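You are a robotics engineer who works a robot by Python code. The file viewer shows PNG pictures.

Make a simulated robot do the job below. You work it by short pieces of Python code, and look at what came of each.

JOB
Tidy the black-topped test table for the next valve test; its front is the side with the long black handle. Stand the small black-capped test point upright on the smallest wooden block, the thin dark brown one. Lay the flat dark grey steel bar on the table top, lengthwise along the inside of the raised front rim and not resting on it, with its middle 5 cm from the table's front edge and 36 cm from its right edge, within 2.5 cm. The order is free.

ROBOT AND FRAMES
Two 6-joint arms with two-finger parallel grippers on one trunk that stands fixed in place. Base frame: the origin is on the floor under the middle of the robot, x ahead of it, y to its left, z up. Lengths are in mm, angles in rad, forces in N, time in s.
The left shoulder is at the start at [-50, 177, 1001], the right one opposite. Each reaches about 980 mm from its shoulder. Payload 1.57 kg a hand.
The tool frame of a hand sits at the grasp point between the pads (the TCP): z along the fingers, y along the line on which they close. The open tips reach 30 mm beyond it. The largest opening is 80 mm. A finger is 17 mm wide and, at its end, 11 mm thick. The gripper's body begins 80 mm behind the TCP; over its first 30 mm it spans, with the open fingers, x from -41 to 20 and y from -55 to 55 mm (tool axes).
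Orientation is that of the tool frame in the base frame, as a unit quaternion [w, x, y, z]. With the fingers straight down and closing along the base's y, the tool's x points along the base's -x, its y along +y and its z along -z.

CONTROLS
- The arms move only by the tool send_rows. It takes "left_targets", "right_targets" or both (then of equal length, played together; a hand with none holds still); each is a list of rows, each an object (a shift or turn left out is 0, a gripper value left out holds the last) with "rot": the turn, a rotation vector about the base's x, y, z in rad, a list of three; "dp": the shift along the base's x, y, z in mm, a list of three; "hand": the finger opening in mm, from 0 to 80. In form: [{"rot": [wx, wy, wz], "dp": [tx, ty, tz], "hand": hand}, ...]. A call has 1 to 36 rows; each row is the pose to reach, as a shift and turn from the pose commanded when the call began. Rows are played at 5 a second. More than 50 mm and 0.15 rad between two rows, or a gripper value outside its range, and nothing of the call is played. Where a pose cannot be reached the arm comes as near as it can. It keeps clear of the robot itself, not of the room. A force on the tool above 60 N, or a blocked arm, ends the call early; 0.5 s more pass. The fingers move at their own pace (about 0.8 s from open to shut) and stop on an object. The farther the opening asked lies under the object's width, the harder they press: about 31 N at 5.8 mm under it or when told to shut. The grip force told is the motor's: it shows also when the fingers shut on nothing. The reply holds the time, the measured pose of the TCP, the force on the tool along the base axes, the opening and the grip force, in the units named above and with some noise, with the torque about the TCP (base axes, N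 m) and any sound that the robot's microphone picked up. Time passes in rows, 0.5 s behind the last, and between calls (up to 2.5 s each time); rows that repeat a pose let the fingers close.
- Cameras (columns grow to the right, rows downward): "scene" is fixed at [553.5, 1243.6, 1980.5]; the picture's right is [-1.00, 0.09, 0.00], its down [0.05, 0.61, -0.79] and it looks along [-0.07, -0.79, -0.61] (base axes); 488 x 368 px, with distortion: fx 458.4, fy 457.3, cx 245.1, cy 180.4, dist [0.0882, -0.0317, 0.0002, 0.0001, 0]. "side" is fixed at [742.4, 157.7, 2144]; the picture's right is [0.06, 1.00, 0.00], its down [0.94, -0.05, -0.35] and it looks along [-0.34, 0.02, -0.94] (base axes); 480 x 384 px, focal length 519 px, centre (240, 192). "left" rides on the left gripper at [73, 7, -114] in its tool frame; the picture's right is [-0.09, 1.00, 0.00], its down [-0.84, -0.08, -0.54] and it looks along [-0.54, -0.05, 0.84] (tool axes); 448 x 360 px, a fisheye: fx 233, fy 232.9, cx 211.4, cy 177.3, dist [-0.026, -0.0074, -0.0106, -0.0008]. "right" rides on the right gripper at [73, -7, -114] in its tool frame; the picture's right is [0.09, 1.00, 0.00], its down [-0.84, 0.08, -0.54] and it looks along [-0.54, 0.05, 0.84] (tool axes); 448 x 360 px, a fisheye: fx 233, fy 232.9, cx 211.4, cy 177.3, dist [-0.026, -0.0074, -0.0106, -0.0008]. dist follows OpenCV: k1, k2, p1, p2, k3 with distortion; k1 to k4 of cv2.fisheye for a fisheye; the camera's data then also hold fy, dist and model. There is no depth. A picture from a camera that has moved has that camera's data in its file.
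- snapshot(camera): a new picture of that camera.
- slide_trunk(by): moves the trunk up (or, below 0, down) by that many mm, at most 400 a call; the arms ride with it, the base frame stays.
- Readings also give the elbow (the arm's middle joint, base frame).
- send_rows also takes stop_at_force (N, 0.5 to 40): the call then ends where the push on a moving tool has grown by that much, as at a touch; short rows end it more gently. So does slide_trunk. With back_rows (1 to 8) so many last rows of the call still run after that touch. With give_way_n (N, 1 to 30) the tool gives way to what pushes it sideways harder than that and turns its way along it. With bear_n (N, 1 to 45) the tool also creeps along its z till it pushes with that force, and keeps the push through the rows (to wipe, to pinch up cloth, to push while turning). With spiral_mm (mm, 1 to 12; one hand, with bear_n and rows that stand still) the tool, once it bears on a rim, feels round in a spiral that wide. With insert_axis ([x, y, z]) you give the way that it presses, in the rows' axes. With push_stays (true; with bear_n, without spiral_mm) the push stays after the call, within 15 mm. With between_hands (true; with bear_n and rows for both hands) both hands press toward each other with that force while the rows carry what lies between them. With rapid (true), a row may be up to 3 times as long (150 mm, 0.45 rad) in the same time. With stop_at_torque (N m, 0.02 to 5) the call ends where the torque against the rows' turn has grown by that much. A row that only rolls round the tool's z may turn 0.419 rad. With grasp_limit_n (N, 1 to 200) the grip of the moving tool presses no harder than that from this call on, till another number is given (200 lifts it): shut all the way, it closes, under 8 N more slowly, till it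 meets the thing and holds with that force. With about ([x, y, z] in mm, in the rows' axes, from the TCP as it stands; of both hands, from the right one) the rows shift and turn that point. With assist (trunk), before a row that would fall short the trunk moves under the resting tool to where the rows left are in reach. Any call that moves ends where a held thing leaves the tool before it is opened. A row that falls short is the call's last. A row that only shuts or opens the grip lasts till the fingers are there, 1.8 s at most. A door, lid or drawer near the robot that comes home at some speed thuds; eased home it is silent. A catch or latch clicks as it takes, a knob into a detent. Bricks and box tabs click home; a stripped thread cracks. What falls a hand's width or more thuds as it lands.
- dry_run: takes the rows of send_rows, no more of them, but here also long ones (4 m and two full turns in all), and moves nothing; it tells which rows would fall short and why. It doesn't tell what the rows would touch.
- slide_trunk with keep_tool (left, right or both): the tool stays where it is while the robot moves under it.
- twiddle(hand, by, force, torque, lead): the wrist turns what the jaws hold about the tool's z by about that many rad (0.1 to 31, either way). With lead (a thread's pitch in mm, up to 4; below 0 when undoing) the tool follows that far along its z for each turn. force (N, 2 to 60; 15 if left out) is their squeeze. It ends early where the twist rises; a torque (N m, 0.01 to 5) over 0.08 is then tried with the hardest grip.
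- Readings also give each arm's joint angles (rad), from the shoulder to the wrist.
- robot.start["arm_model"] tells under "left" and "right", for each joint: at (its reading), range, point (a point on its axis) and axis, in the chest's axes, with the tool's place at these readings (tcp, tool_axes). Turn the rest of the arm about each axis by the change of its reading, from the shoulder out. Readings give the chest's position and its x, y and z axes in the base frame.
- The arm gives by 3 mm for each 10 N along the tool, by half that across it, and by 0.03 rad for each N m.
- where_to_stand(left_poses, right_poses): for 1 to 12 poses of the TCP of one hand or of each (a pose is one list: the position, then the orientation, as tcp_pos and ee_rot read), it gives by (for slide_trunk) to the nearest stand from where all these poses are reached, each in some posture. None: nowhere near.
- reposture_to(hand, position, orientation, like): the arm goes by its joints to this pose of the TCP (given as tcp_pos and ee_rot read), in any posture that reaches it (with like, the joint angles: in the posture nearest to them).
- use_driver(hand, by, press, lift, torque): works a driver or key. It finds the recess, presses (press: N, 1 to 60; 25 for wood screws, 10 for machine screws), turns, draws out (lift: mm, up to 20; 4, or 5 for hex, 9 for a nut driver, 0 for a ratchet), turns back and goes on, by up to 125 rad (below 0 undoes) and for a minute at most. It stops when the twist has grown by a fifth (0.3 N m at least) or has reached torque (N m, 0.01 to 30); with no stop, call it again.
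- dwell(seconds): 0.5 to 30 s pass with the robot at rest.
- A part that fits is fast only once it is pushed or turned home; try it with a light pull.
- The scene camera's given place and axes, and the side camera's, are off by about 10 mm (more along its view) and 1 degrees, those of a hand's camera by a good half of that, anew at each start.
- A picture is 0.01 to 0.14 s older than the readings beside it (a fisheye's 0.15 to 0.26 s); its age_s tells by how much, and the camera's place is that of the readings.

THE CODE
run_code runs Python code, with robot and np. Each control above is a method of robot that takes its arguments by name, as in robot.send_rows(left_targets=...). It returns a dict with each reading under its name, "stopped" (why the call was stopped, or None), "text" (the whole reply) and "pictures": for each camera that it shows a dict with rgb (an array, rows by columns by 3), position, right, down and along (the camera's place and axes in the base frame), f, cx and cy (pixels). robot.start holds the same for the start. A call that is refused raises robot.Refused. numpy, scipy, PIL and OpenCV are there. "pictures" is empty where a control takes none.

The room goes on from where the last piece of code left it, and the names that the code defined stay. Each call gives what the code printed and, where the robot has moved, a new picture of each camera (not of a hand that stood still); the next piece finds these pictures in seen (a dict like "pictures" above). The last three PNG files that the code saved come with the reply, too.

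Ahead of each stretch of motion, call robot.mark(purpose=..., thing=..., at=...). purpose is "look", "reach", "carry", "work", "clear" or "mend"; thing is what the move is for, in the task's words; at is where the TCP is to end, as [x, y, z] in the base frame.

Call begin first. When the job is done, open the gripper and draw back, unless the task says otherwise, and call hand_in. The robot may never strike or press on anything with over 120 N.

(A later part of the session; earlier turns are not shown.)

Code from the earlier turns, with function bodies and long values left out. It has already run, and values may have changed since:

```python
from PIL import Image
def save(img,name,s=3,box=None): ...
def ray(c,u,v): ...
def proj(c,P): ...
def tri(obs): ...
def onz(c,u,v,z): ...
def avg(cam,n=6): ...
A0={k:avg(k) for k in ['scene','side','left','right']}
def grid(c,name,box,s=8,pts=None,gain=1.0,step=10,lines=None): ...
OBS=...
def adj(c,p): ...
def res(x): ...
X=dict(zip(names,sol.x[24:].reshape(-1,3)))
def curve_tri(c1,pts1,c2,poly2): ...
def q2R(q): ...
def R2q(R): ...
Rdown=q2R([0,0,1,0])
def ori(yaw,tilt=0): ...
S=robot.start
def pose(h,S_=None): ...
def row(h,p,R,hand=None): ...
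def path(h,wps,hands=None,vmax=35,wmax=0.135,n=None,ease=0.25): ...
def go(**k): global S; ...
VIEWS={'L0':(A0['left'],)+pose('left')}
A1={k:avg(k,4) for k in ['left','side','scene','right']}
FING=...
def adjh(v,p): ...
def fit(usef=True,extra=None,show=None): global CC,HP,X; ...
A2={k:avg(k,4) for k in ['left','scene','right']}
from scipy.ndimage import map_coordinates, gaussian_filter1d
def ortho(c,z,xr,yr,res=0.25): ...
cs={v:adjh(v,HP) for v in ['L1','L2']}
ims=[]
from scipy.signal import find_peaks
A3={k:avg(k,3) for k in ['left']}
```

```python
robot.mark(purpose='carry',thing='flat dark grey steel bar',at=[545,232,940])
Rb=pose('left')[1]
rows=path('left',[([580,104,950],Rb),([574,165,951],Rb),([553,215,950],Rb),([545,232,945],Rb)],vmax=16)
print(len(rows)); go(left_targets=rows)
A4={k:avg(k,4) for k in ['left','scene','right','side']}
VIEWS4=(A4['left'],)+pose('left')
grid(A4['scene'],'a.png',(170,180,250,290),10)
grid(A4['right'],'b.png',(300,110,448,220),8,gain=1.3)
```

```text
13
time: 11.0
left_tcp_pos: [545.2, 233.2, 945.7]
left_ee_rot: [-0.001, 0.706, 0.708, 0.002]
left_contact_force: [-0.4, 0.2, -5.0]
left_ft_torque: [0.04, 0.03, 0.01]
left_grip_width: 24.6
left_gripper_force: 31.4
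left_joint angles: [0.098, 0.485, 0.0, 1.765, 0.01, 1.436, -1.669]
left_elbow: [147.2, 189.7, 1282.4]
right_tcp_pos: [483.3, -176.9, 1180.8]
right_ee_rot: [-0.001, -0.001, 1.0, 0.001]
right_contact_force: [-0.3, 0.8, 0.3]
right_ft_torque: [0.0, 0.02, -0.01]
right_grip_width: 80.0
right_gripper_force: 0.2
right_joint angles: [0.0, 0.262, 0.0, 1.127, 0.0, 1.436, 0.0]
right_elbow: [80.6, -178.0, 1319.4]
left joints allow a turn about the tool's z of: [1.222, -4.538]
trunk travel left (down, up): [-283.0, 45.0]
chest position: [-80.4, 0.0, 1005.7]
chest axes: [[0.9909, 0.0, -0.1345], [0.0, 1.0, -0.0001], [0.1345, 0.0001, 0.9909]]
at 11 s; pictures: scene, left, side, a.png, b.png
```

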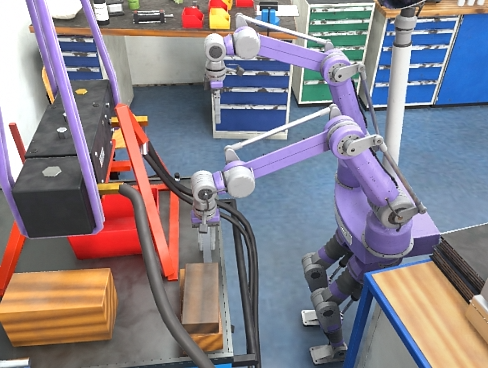

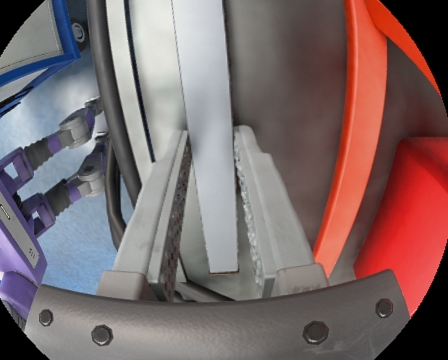

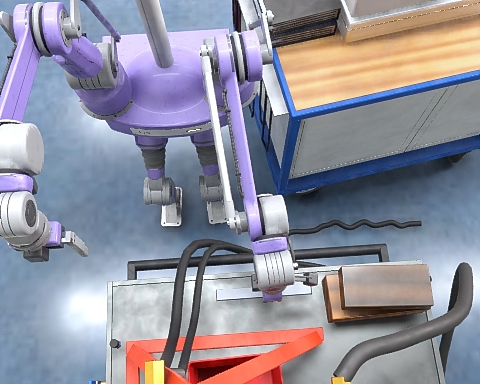

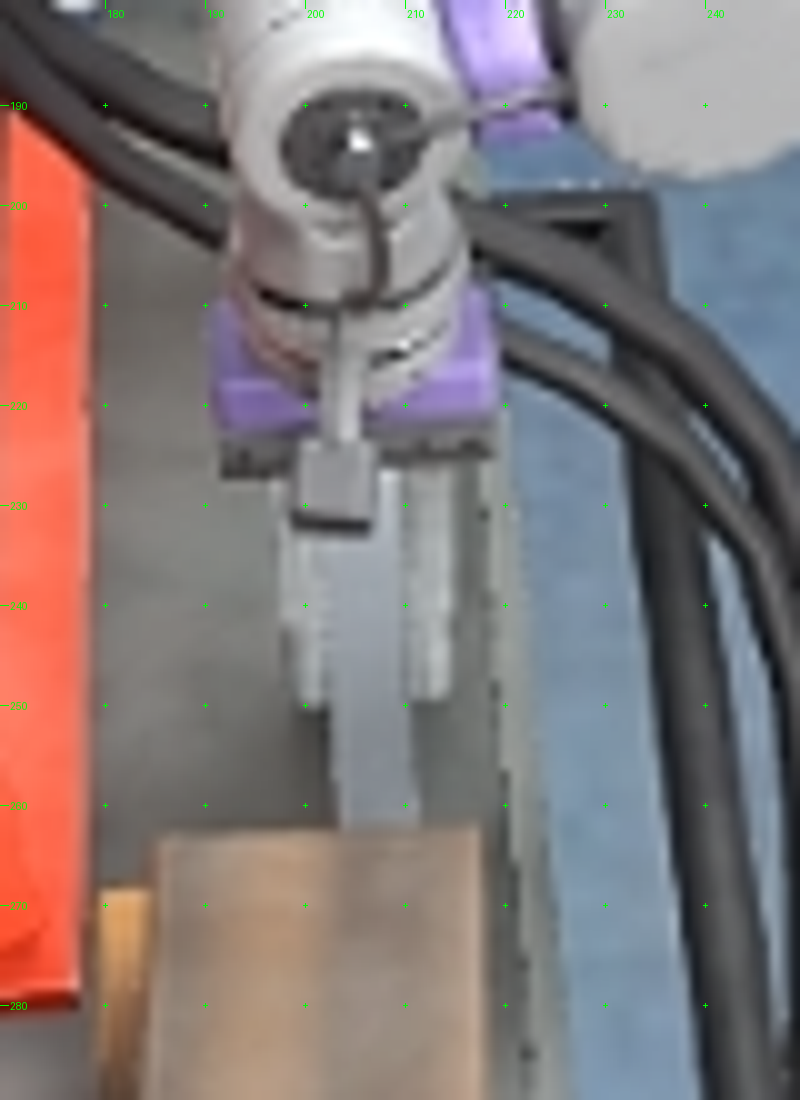

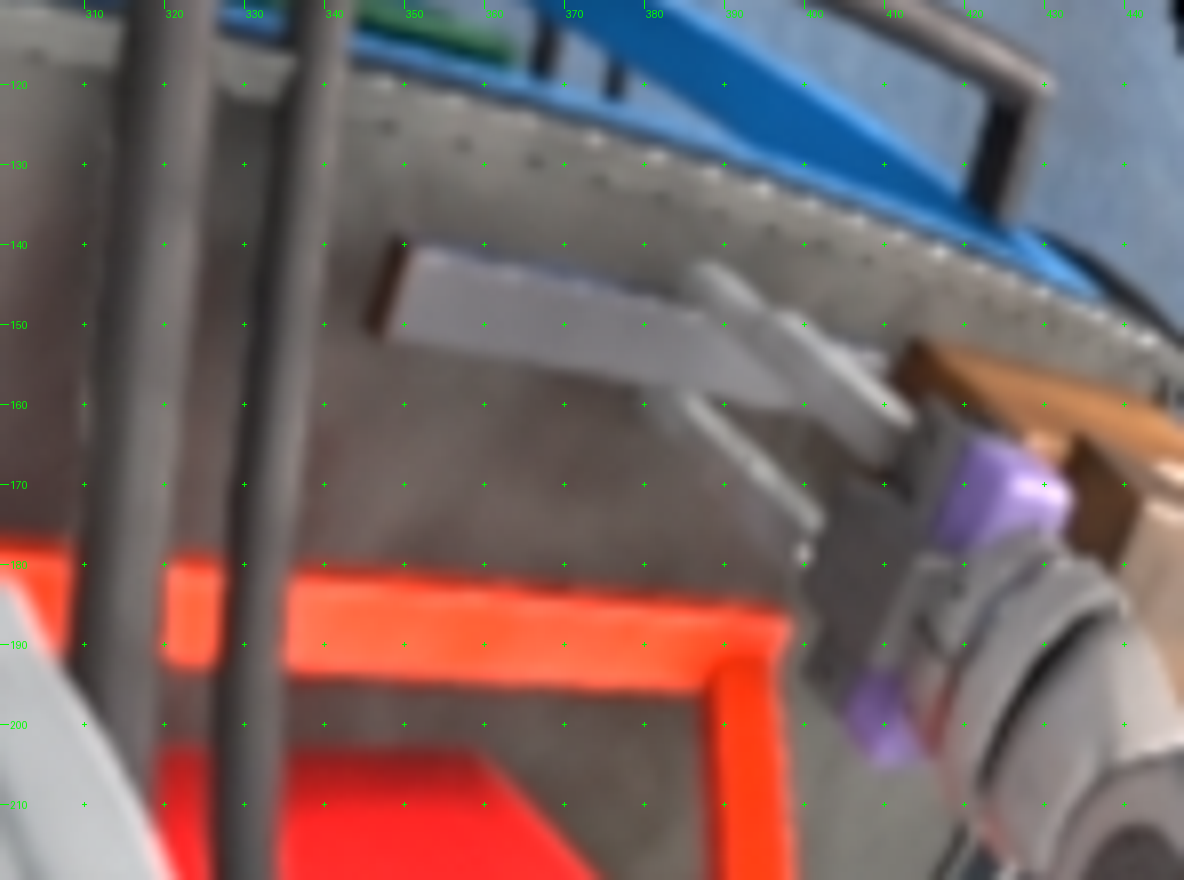

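```python
robot.mark(purpose='carry',thing='flat dark grey steel bar',at=[545,232,940])
go(left_targets=[dict(dp=[0,-0.5,-3]),dict(dp=[0,-1,-5]),dict(dp=[0,-1,-6.2])],stop_at_force=7)
if S['left_contact_force'][2]>-2.5:
    robot.mark(purpose='clear',thing='flat dark grey steel bar',at=[545,232,940])
    go(left_targets=[dict(dp=[0,0,0],hand=42)])
A5={k:avg(k,4) for k in ['left','side']}
grid(A5['side'],'a.png',(200,260,340,320),10)
grid(A0['right'],'b.png',(210,160,255,200),24,gain=1.8,step=5)
grid(A1['left'],'c.png',(255,248,300,290),24,gain=1.3,step=5)
```

```text
time: 11.7
left_tcp_pos: [545.2, 231.8, 940.2]
left_ee_rot: [0.0, 0.706, 0.708, 0.002]
left_contact_force: [0.2, 0.1, -0.9]
left_ft_torque: [-0.15, 0.01, -0.05]
left_grip_width: 24.6
left_gripper_force: 31.4
left_joint angles: [0.096, 0.49, 0.0, 1.778, 0.01, 1.436, -1.667]
left_elbow: [152.4, 193.8, 1281.0]
right_tcp_pos: [483.1, -177.0, 1181.0]
right_ee_rot: [-0.001, -0.001, 1.0, 0.001]
right_contact_force: [0.8, -0.3, 0.6]
right_ft_torque: [-0.03, 0.04, -0.01]
right_grip_width: 80.0
right_gripper_force: 0.0
right_joint angles: [0.0, 0.262, 0.0, 1.127, 0.0, 1.436, 0.0]
right_elbow: [80.6, -178.0, 1319.4]
left joints allow a turn about the tool's z of: [1.222, -4.538]
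trunk travel left (down, up): [-283.0, 45.0]
chest position: [-80.6, -0.1, 1005.8]
chest axes: [[0.991, 0.0, -0.1342], [0.0, 1.0, 0.0], [0.1342, 0.0, 0.991]]
time: 12.9
left_tcp_pos: [545.5, 232.1, 940.4]
left_ee_rot: [-0.001, 0.706, 0.708, 0.002]
left_contact_force: [-0.8, 0.2, 0.1]
left_mean force: [0.29, 0.07, -1.01]
left_ft_torque: [0.0, 0.01, 0.02]
left_grip_width: 41.7
left_gripper_force: 0.1
left_joint angles: [0.096, 0.492, 0.0, 1.777, 0.01, 1.436, -1.667]
left_elbow: [150.4, 192.2, 1279.7]
right_tcp_pos: [482.8, -177.0, 1180.8]
right_ee_rot: [-0.001, -0.001, 1.0, 0.001]
right_contact_force: [0.8, 0.9, -0.2]
right_mean force: [-0.11, 0.07, -0.2]
right_ft_torque: [0.01, 0.02, -0.02]
right_grip_width: 80.0
right_gripper_force: 0.1
right_joint angles: [0.0, 0.262, 0.0, 1.127, 0.0, 1.436, 0.0]
right_elbow: [80.6, -178.0, 1319.4]
left joints allow a turn about the tool's z of: [1.222, -4.538]
trunk travel left (down, up): [-283.0, 45.0]
chest position: [-80.7, -0.1, 1005.7]
chest axes: [[0.991, 0.0, -0.1341], [0.0, 1.0, 0.0], [0.1341, 0.0, 0.991]]
at 13 s; pictures: scene, left, side, a.png, b.png, c.png
```

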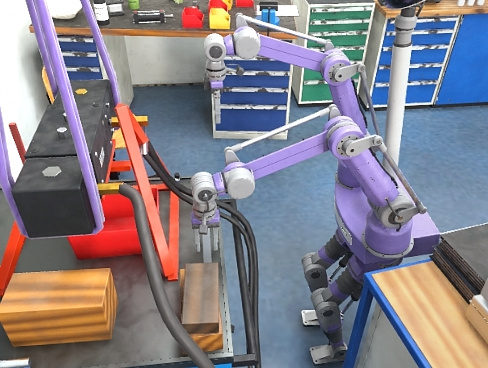

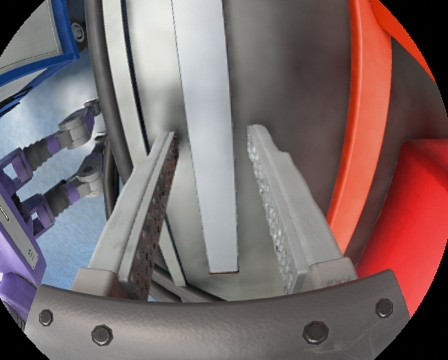

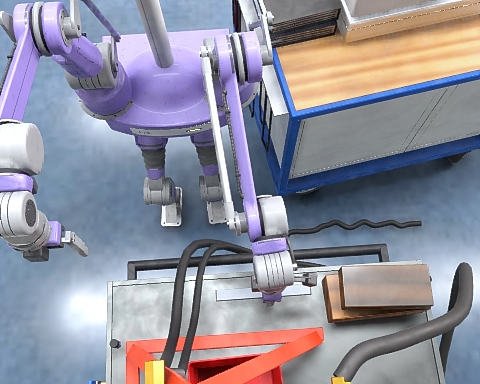

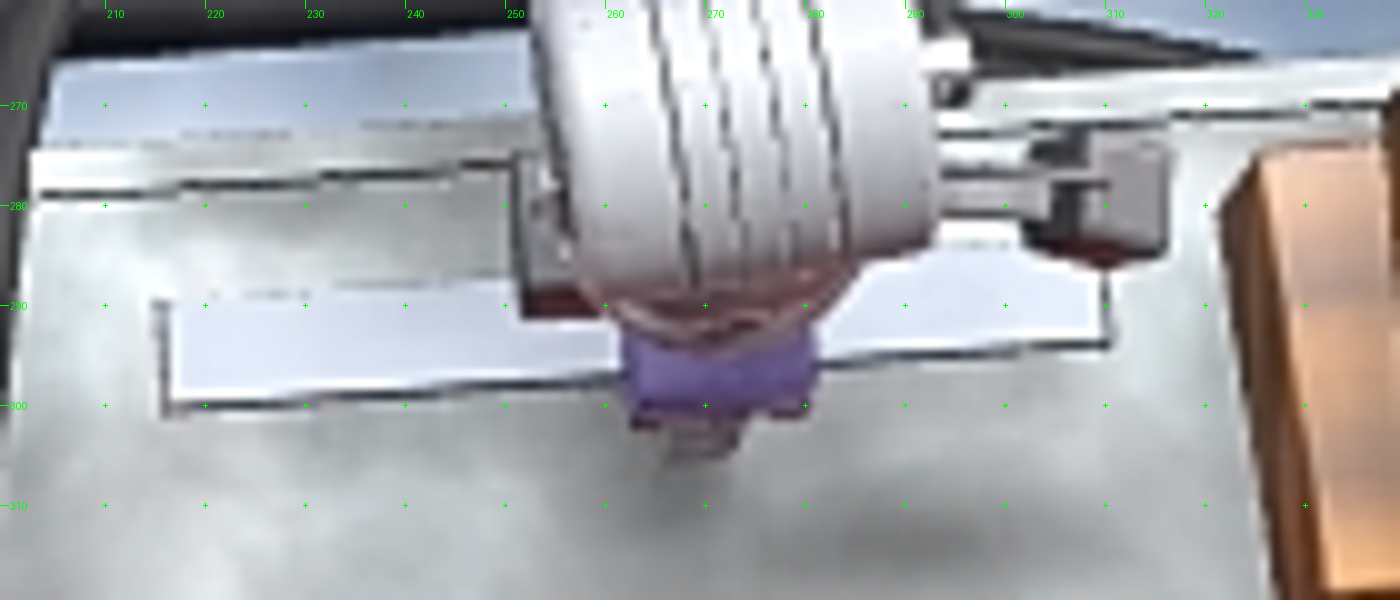

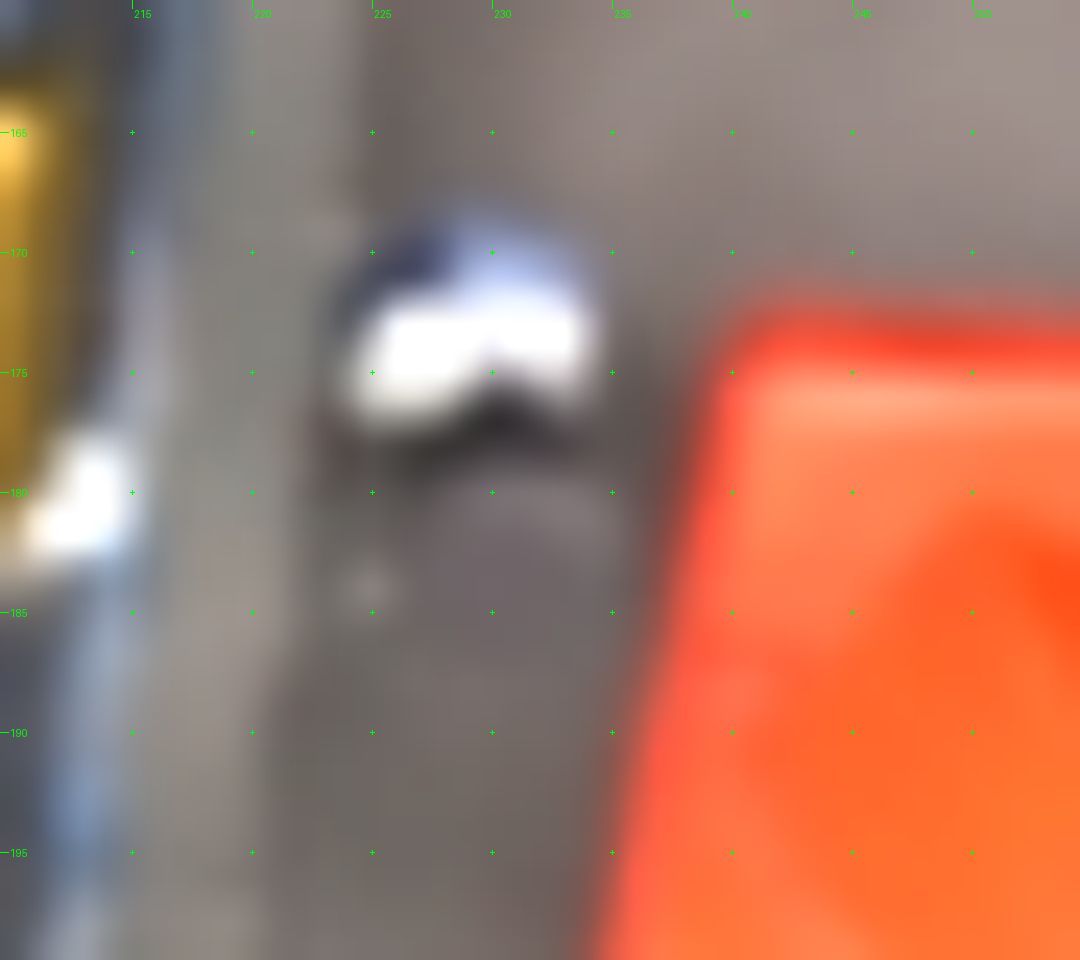

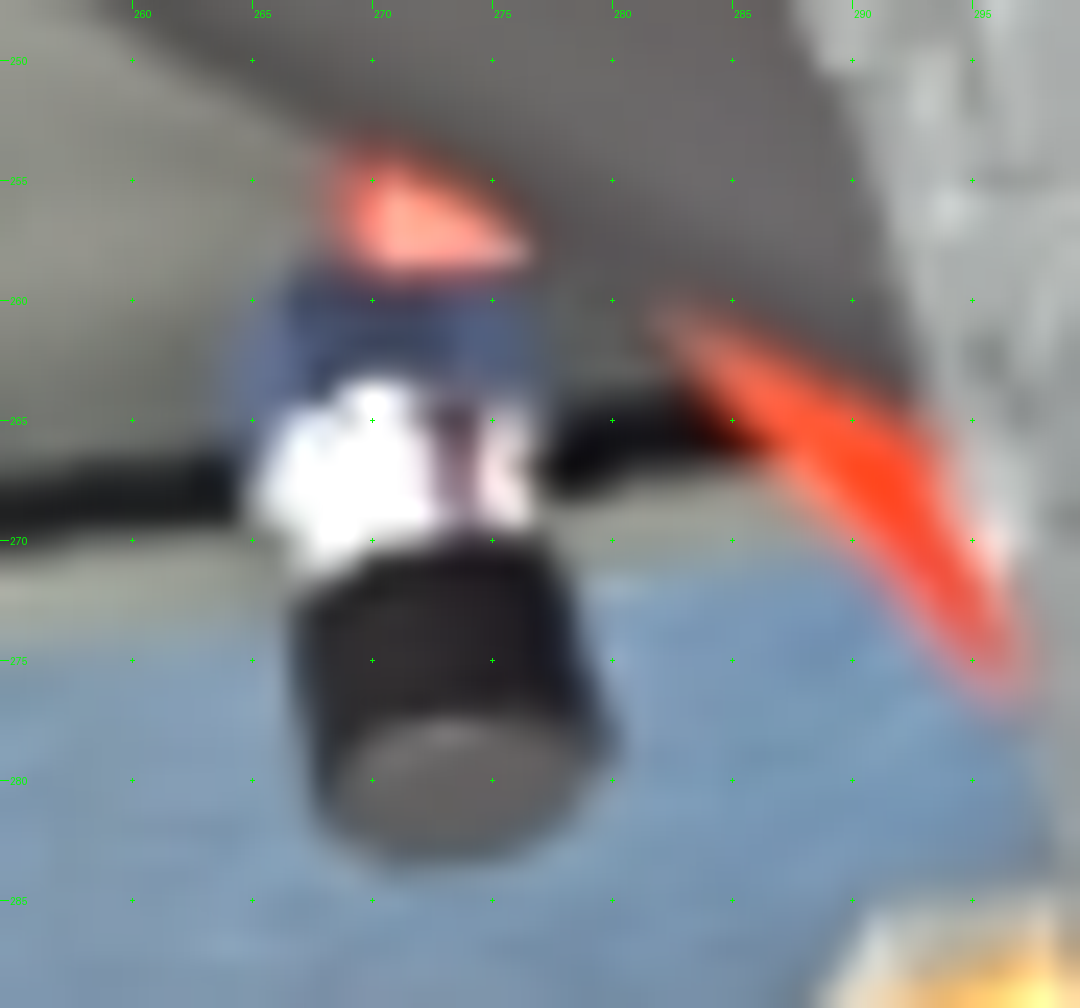

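```python
cs_=CC['side']
b=[onz(cs_,*uv,919) for uv in [(215.7,289.3),(216.1,300.3),(310,293.8)]]
mid=(b[0]+b[2])/2; print(np.round(b,1),mid)
e=X['FL']-X['FR']; e/=np.linalg.norm(e); print('along',(mid-X['FR'])@e,'from front',np.cross(mid-X['FR'],e)[2])
print('strut',tri([(CC['side'],133,343.3),(CC['right'],251,181)]),tri([(CC['side'],125.8,354.5),(CC['right'],239.5,191)]))
print('brass',tri([(CC['side'],152.5,360.3),(CC['scene'],147,117)]))
Rt=ori(-24,18); zt=Rt.apply([0,0,1])
G=np.array([640,-120.3,937])-20*zt; pre=G-55*zt+[0,0,0]
print(G,pre)
Rb=pose('left')[1]
wl=[([545,231,975],Rb),([548,190,1045],ori(-80,3)),([565,50,1075],ori(-52,10)),([595,-75,1055],ori(-29,17)),(pre,Rt)]
rl=path('left',wl,vmax=32); print(len(rl))
for i,r in enumerate(rl):
    if i>=7: r['hand']=33
print(robot.dry_run(left_targets=rl)['text'])
rr=path('right',[([460,-320,1181],Rdown)],n=10); rr=rr+[rr[-1]]*(len(rl)-len(rr))
print(robot.dry_run(left_targets=rl,right_targets=rr)['text'])
print(np.round([np.array(r['dp'])+pose('left')[0] for r in rl]))
```

```text
[[532.5 110.3 919. ]
 [557.9 109.9 919. ]
 [557.7 328.1 919. ]] [545.08633295 219.16283545 919.        ]
along 362.06929699440974 from front 50.86919175565313
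strut (array([641.25166719, -78.79750704, 928.89999353]), [array([ 0.4, -0.2]), array([-0.4,  0.2])]) (array([664.82129557, -95.72161407, 929.01427105]), [array([-0.1,  0.1]), array([ 0.2, -0.1])])
brass (array([ 699.38663013,   18.22222838, 1266.50587427]), [array([0.1, 0.7]), array([ 0.3, -0.1])])
[ 634.35397857 -117.7862293   956.02113033] [ 618.82741963 -110.87335988 1008.32923872]
19
every row is in reach
every row is in reach
[[ 545.  232.  944.]
 [ 545.  232.  954.]
 [ 545.  231.  971.]
 [ 545.  227.  994.]
 [ 546.  211. 1024.]
 [ 548.  190. 1045.]
 [ 550.  166. 1055.]
 [ 554.  135. 1064.]
 [ 558.  101. 1071.]
 [ 562.   67. 1074.]
 [ 567.   36. 1075.]
 [ 574.    2. 1072.]
 [ 581.  -30. 1067.]
 [ 589.  -60. 1060.]
 [ 598.  -82. 1051.]
 [ 607.  -96. 1036.]
 [ 613. -105. 1021.]
 [ 617. -109. 1011.]
 [ 619. -111. 1008.]]
at 13 s; pictures: scene, side
```

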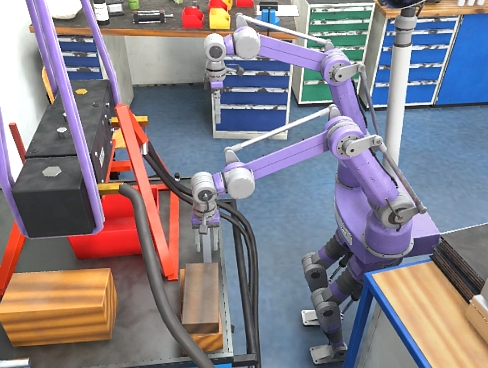

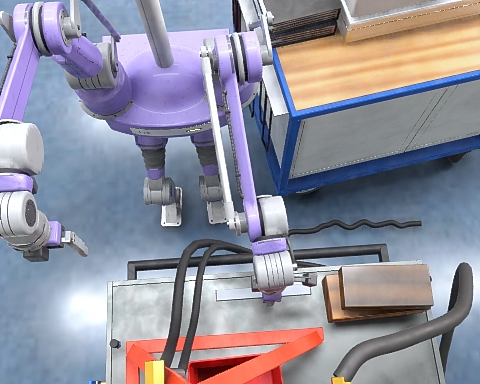

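```python
for dy in [0,10,20,30,50]:
    rws=rl[:14]+[row('left',pre+[-dy*.4,-dy,0],Rt),row('left',G+[-dy*.4,-dy,0],Rt)]
    print(dy,robot.dry_run(left_targets=rws)['text'])
```

```text
0 every row is in reach
10 every row is in reach
20 left hand would fall short: row 16 (row 16: the arm would meet the other arm; short by 15.0 mm and 0.0 rad; the last pose is in reach with the trunk moved by -50.0 mm; with assist the robot looks for a place from which the rows are in reach)
30 left hand would fall short: row 15, 16 (row 15: the arm would meet the other arm; short by 11.0 mm and 0.017 rad; no clear posture reaches the last pose from here; it does with the tool turned by [-0.227, 0.105, -0.087] rad about the base axes; with assist the robot looks for a place from which the rows are in reach)
50 left hand would fall short: row 15, 16 (row 15: the arm would meet the other arm; short by 35.0 mm and 0.035 rad; no clear posture reaches the last pose from here; it does with the tool turned by [-0.227, 0.105, -0.087] rad about the base axes; with assist the robot looks for a place from which the rows are in reach)
at 13 s; pictures: scene, side
```

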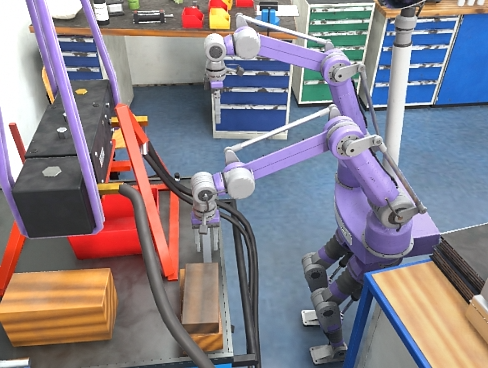

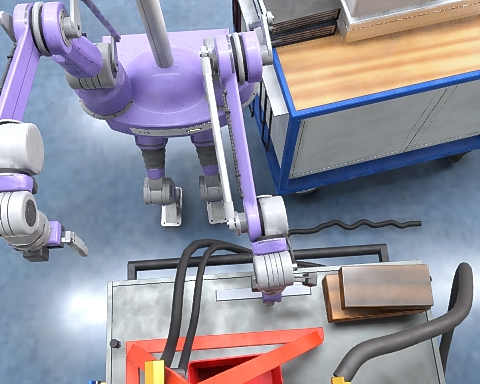

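```python
robot.mark(purpose='reach',thing='small black-capped test point',at=[float(x) for x in G.round()])
rr=path('right',[([478,-250,1181],Rdown)],n=9); rr=rr+[rr[-1]]*(len(rl)-len(rr))
go(left_targets=rl,right_targets=rr)
A6={k:avg(k,4) for k in ['left','side','scene','right']}
VIEWS['L6']=(A6['left'],)+pose('left')
c=adjh('L6',HP)
def circ(P,r): 
    t=np.linspace(0,2*np.pi,30); return np.array(P)+np.c_[r*np.cos(t),r*np.sin(t),0*t]
grid(c,'a.png',(0,0,448,360),3,step=20,pts=[proj(c,X[n]) for n in ['FR','FRi','rFR','cap']])
grid(c,'b.png',(165,100,275,200),11,gain=1.4,step=5,pts=[proj(c,X[n]) for n in ['rFR','cap']])
```

```text
time: 17.2
left_tcp_pos: [618.1, -110.7, 1006.9]
left_ee_rot: [0.153, 0.209, 0.965, -0.034]
left_contact_force: [0.8, -0.3, -0.3]
left_ft_torque: [0.0, -0.01, 0.0]
left_grip_width: 32.5
left_gripper_force: 0.1
left_joint angles: [-0.424, 0.667, 0.0, 1.496, -0.056, 1.131, 0.005]
left_elbow: [178.8, 90.4, 1243.2]
right_tcp_pos: [478.2, -249.3, 1179.5]
right_ee_rot: [-0.001, -0.001, 1.0, 0.001]
right_contact_force: [-0.9, -0.2, -0.4]
right_ft_torque: [-0.03, -0.01, -0.02]
right_grip_width: 80.0
right_gripper_force: 0.1
right_joint angles: [0.154, 0.264, 0.0, 1.129, 0.021, 1.438, -0.155]
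right_elbow: [82.1, -189.7, 1315.8]
left joints allow a turn about the tool's z of: [2.967, -2.967]
right joints allow a turn about the tool's z of: [3.142, -2.793]
trunk travel left (down, up): [-283.0, 45.0]
chest position: [-80.7, -0.1, 1005.7]
chest axes: [[0.991, 0.0, -0.1341], [0.0, 1.0, 0.0], [0.1341, 0.0, 0.991]]
at 17 s; pictures: scene, right, left, side, a.png, b.png
```

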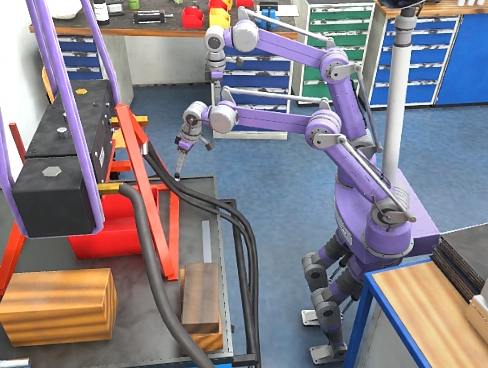

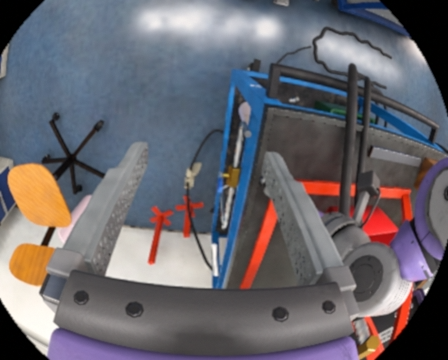

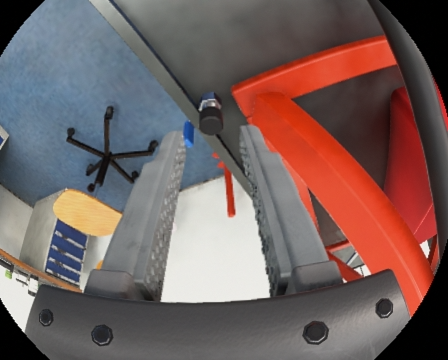

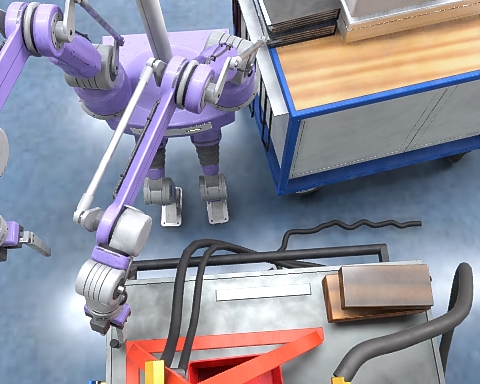

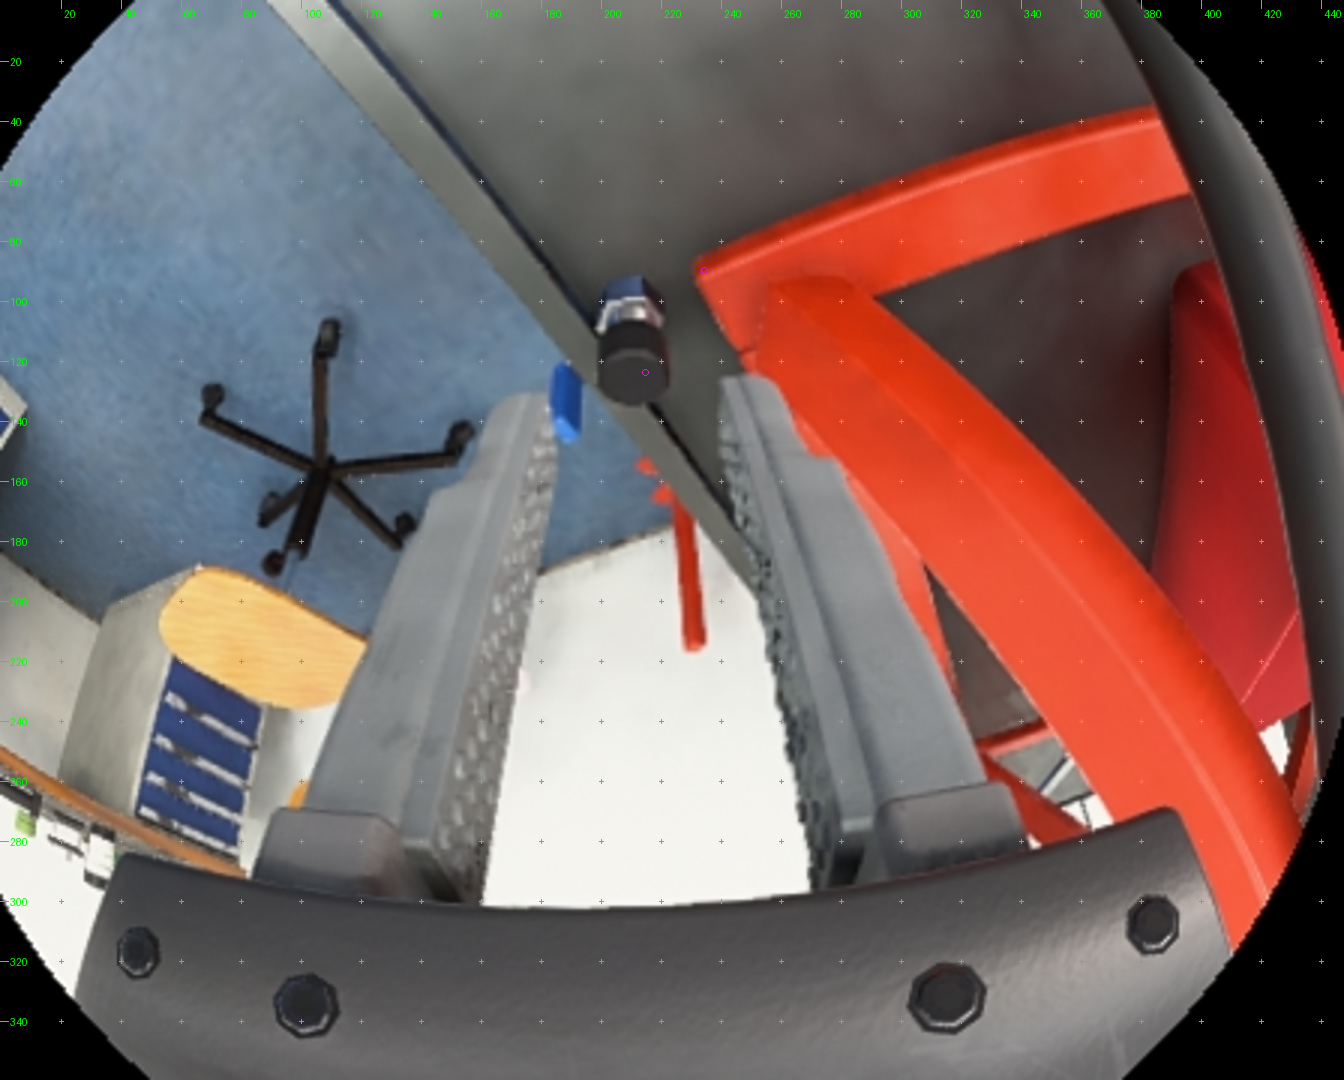

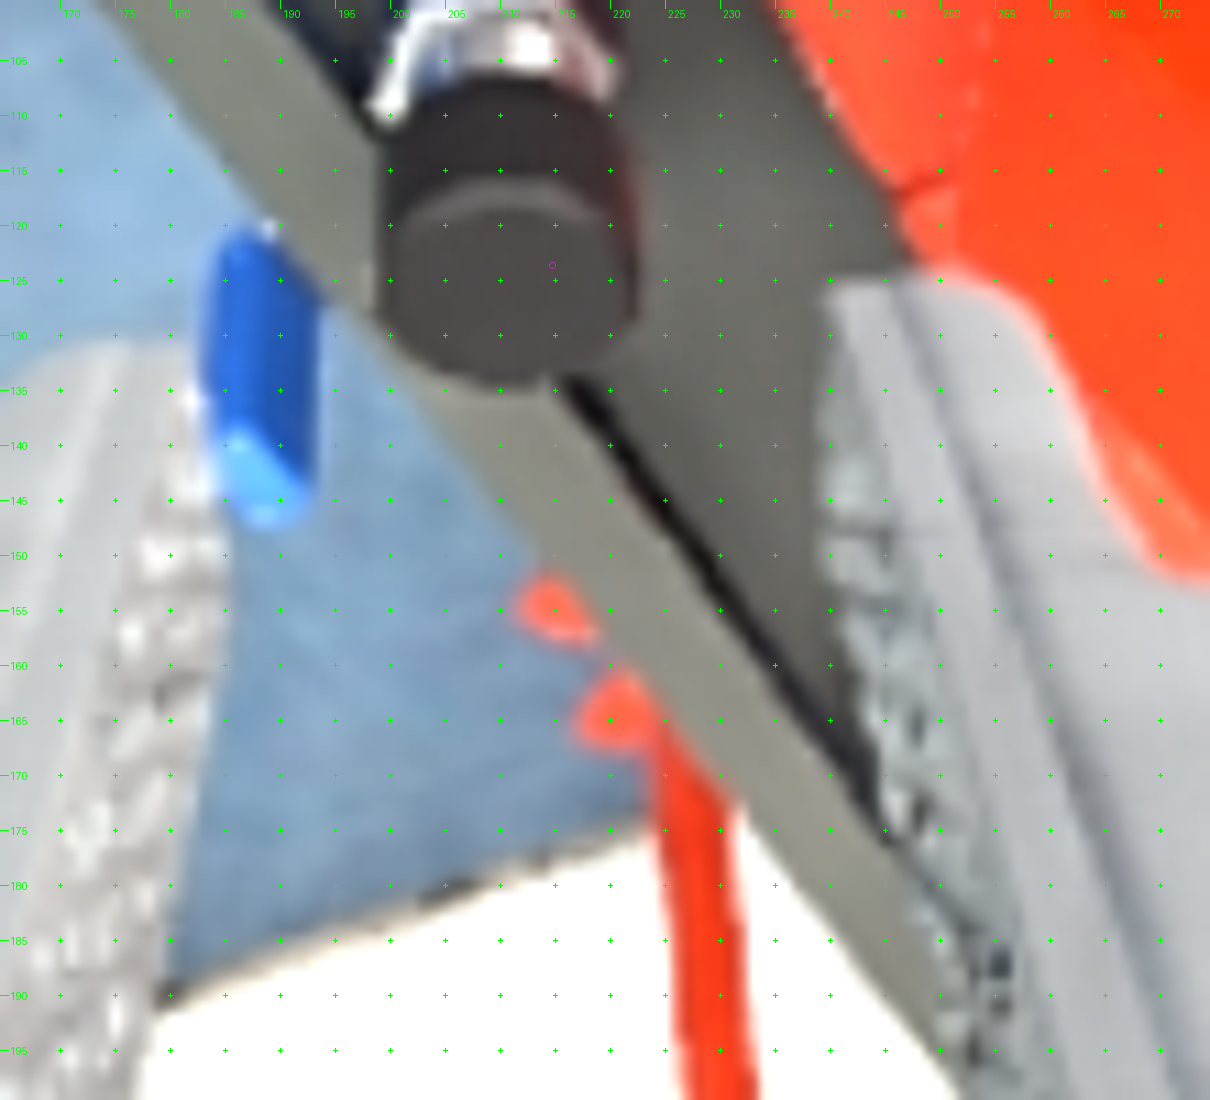

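```python
OBS['cap']['L6']=(210.7,125.2); OBS['cap']['right']=(230.3,184.2); OBS['rFR']['L6']=(231.3,92.5)
FING+= [('L6',(8.5,16.3,30),(239.5,125.7)),('L6',(8.5,-16.3,30),(182,130.2))]
OBS['bFR']['L2']=(209.5,267.8); OBS['bBR']['L2']=(236.8,267.2); OBS['bFR'].pop('L2'); OBS['bBR'].pop('L2')
fit(True)
c=adjh('L6',HP)
ct=onz(c,210.7,125.2,X['cap'][2]); print(ct, np.linalg.norm(onz(c,199,125.2,X['cap'][2])-onz(c,222.5,125.2,X['cap'][2])))
p,R=pose('left')
for uv in [(255,95),(251,117),(251,125)]:
    q=onz(c,*uv,928); print(q,R.inv().apply(q-ct))
print(R.inv().apply(ct-p), R.inv().apply(VIEWS['L6'][0]['position']-p))
grid(c,'b.png',(185,75,295,150),11,gain=1.2,step=5,lines=[proj(c,circ([ct[0],ct[1],z],9)) for z in (908,ct[2])])
```

```text
34.53769419738877 124
[[ -1.6768  -6.8534  -3.2893   0.0151   0.0188  -0.0177]
 [  3.0551   1.0803  -5.667   -0.0055   0.0023  -0.009 ]
 [  0.7589   0.7951  -5.5252   0.0136   0.0086   0.0048]
 [-16.6975  -1.3237  17.309    0.0065  -0.0044  -0.0056]
 [ -0.4992  -0.0971   0.4702  -0.0005   0.0004  -0.0013]
 [  0.6306  -0.5019  -0.1545  -0.0008  -0.0008   0.0013]
 [  0.      -0.       0.       0.      -0.      -0.    ]
 [ -0.1193   0.5909  -0.2704   0.0007   0.0005   0.0006]]
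FR [ 495.3 -146.6  913.5] [1.1 1.5 2.1]
FRi [ 506.6 -134.5  913.6] [1.  1.4 2.1]
FL [492.6 603.3 913.6] [2.1 3.  2.1]
bFR [568.2 -20.8 918.6] [0.9 1.  2.1]
bBR [593.3 -20.7 918.8] [0.9 1.  2.1]
bFL [567.5 199.5 918.7] [0.8 0.9 2.1]
bBL [592.  199.4 918.7] [0.8 0.9 2.1]
tFR [ 517.9  388.9 1021. ] [1.3 1.8 1.8]
tBR [ 605.2  384.3 1021.2] [1.3 1.8 1.8]
tFL [ 527.   576.2 1021. ] [1.8 2.7 1.8]
tBL [ 614.5  571.7 1021.1] [1.8 2.8 1.8]
lFR [525.9 359.5 975.6] [1.3 1.7 2.2]
lBR [624.3 362.7 975.7] [1.4 1.9 2.2]
lFRb [527.4 359.  911.4] [1.4 1.9 2.9]
rFR [ 635.6 -101.3  917. ] [1.1 1.  2.1]
rFL [633.7 347.5 916.9] [1.4 1.9 2.1]
cap [ 640.1 -122.9  942.4] [1.3 1.1 1.9]
[ 640.33303617 -123.99307631  942.37560258] 17.87194225723045
[640.56228659 -84.77415664 928.        ] [19.67301844 35.81901134  8.6489848 ]
[658.97387619 -96.05984374 928.        ] [-0.70403512 33.16816184 15.28992226]
[666.88295513 -99.3837054  928.        ] [-8.85816809 33.41682525 17.94508098]
[-4.49372025 -2.78852613 69.32850956] [  73.96229195    5.05581152 -115.06831944]
at 17 s; pictures: b.png
```

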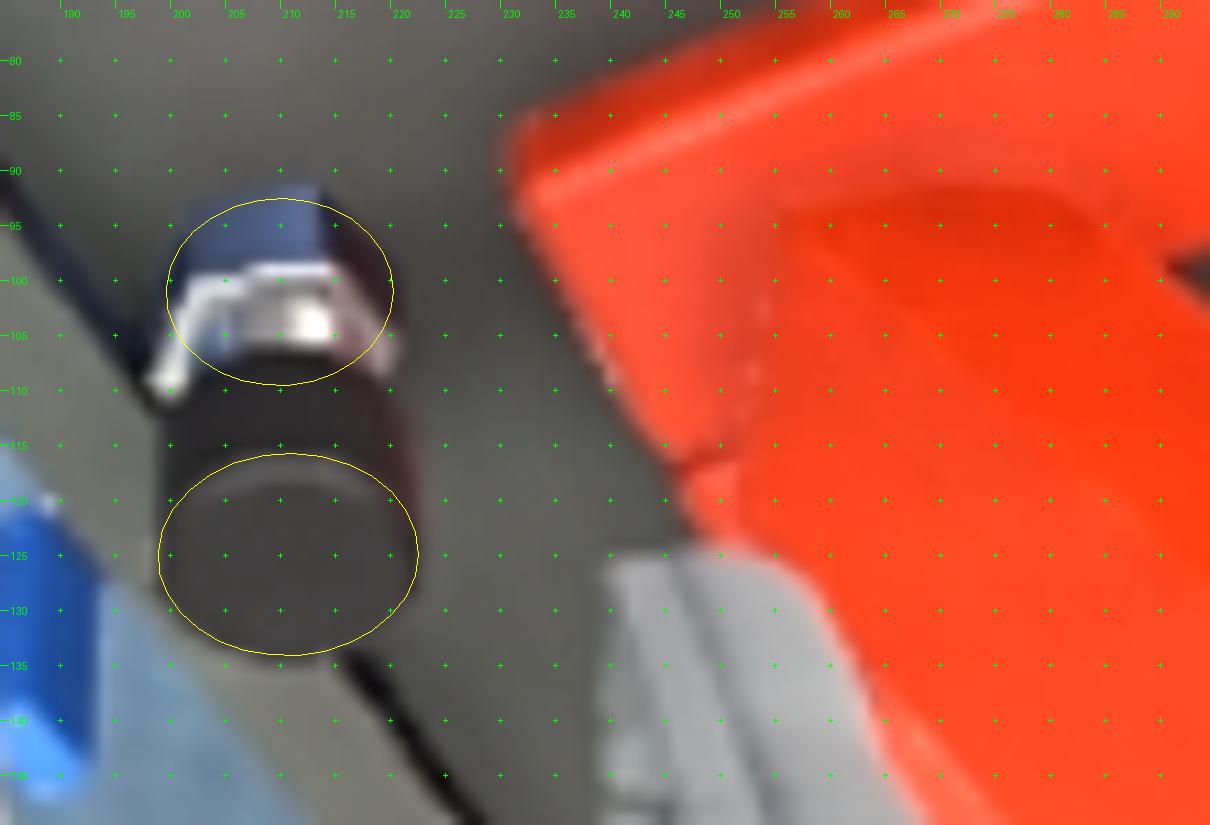

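```python
p,R=pose('left')
d=R.apply([-2.9,-1.0,58]); print(d,p+d)
robot.mark(purpose='reach',thing='small black-capped test point',at=[float(x) for x in (p+d).round()])
go(left_targets=path('left',[(p+d,R)],vmax=13))
A7={k:avg(k,4) for k in ['left','scene']}
VIEWS7=(A7['left'],)+pose('left')
def hc(c,R): return adj(c,np.r_[R.apply(HP[:3]),R.apply(HP[3:])])
p,R=pose('left'); c=hc(A7['left'],R); pc=A7['left']['position']-R.apply([73,7,-114]); print(pc)
grid(c,'a.png',(160,95,270,195),10,gain=1.3,step=5,lines=[proj(c,circ([ct[0],ct[1],z],9)) for z in (908,ct[2])],pts=[proj(c,pc+R.apply([0,0,20])+[0,0,8.4])])
grid(A7['scene'],'b.png',(155,140,205,200),14)
```

```text
[ 18.40783164  -9.5697528  -54.24925406] [ 636.50783164 -120.2697528   952.65074594]
time: 18.8
left_tcp_pos: [637.5, -121.7, 953.7]
left_ee_rot: [0.154, 0.209, 0.965, -0.034]
left_contact_force: [0.1, 0.3, 1.7]
left_ft_torque: [-0.02, -0.04, 0.0]
left_grip_width: 32.5
left_gripper_force: 0.1
left_joint angles: [-0.422, 0.77, 0.0, 1.583, -0.056, 1.131, 0.002]
left_elbow: [200.2, 77.1, 1216.8]
right_tcp_pos: [478.1, -249.3, 1179.6]
right_ee_rot: [-0.001, -0.001, 1.0, 0.001]
right_contact_force: [1.3, 0.4, 0.1]
right_ft_torque: [-0.01, 0.01, 0.01]
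right_grip_width: 80.0
right_gripper_force: 0.1
right_joint angles: [0.154, 0.264, 0.0, 1.129, 0.021, 1.438, -0.155]
right_elbow: [82.1, -189.7, 1315.8]
left joints allow a turn about the tool's z of: [2.967, -2.967]
trunk travel left (down, up): [-283.0, 45.0]
chest position: [-80.8, -0.1, 1005.8]
chest axes: [[0.991, 0.0, -0.134], [0.0, 1.0, 0.0], [0.134, 0.0, 0.991]]
[ 636.93039175 -121.2824439   953.22039733]
at 19 s; pictures: scene, left, side, a.png, b.png
```

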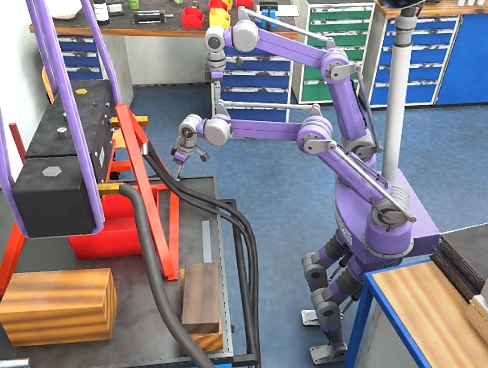

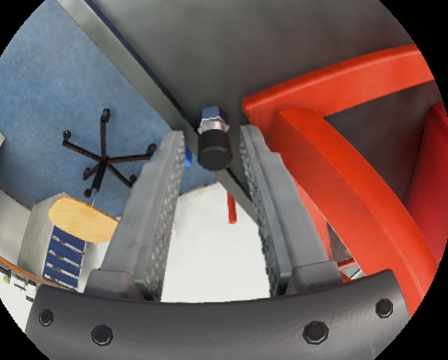

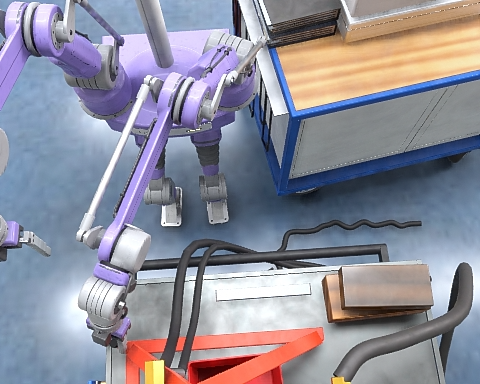

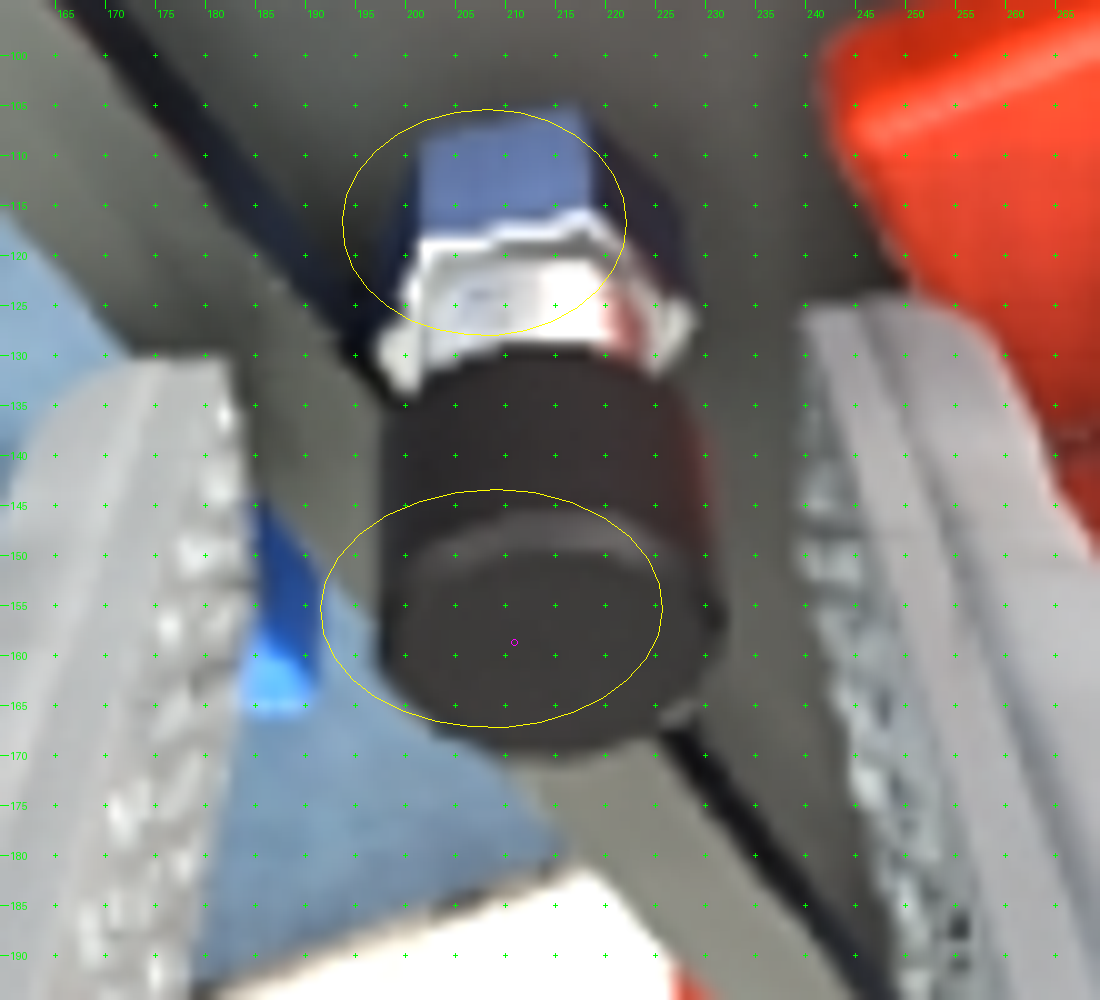

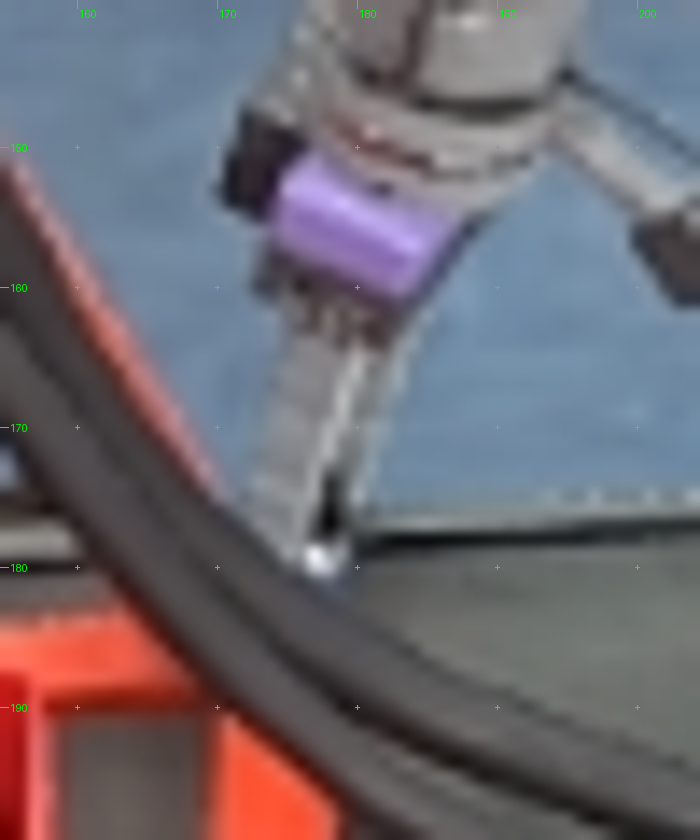

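```python
d=[float(x) for x in R.apply([0,1.7,0])]
go(left_targets=[dict(dp=d,hand=26),dict(dp=d,hand=0),dict(dp=d,hand=0)],grasp_limit_n=16)
A8={k:avg(k,4) for k in ['left']}
p,R=pose('left'); Pg,Rg=p,R; c=hc(A8['left'],R); pc=A8['left']['position']-R.apply([73,7,-114]); print(pc)
grid(c,'a.png',(160,95,270,195),10,gain=1.3,step=5)
blk=np.mean([X[n] for n in ['tFR','tBR','tFL','tBL']],0); print(blk)
# thick hose by the block, from side and first left view
H3=curve_tri(CC['side'],[(390,342),(420,331),(445,323),(460,310),(465,290)],CC['L0'],[(412,285),(424,260),(434,230),(439,200),(439.5,170),(437,140),(431,118),(420,100),(408,90),(395,85)])
```

```text
time: 20.0
left_tcp_pos: [637.6, -119.8, 953.6]
left_ee_rot: [0.154, 0.209, 0.965, -0.034]
left_contact_force: [-0.8, 0.0, 0.3]
left_mean force: [0.16, 0.23, -0.31]
left_ft_torque: [-0.01, -0.01, 0.0]
left_grip_width: 18.1
left_gripper_force: 15.0
left_joint angles: [-0.421, 0.771, 0.0, 1.581, -0.056, 1.131, 0.0]
left_elbow: [198.9, 78.4, 1216.8]
right_tcp_pos: [478.2, -249.3, 1179.5]
right_ee_rot: [-0.001, -0.001, 1.0, 0.001]
right_contact_force: [0.9, 0.7, 0.6]
right_mean force: [-0.01, -0.44, 0.27]
right_ft_torque: [-0.03, 0.01, 0.0]
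right_grip_width: 80.0
right_gripper_force: 0.0
right_joint angles: [0.154, 0.264, 0.0, 1.129, 0.021, 1.438, -0.155]
right_elbow: [82.1, -189.7, 1315.8]
left joints allow a turn about the tool's z of: [2.967, -2.967]
trunk travel left (down, up): [-283.0, 45.0]
chest position: [-80.7, -0.1, 1005.7]
chest axes: [[0.991, 0.0, -0.1341], [0.0, 1.0, 0.0], [0.1341, 0.0, 0.991]]
[ 637.13039175 -120.1824439   953.52039733]
[ 566.14430614  480.28137859 1021.06174468]
(390, 342) [ 686.  425. 1209.] 24.0
(420, 331) [ 678.  479. 1185.] 0.1
(445, 323) [ 663.  543. 1140.] 0.1
(460, 310) [ 636.  599. 1086.] 0.3
(465, 290) [ 588.  647. 1018.] 0.1
at 20 s; pictures: scene, left, side, a.png
```

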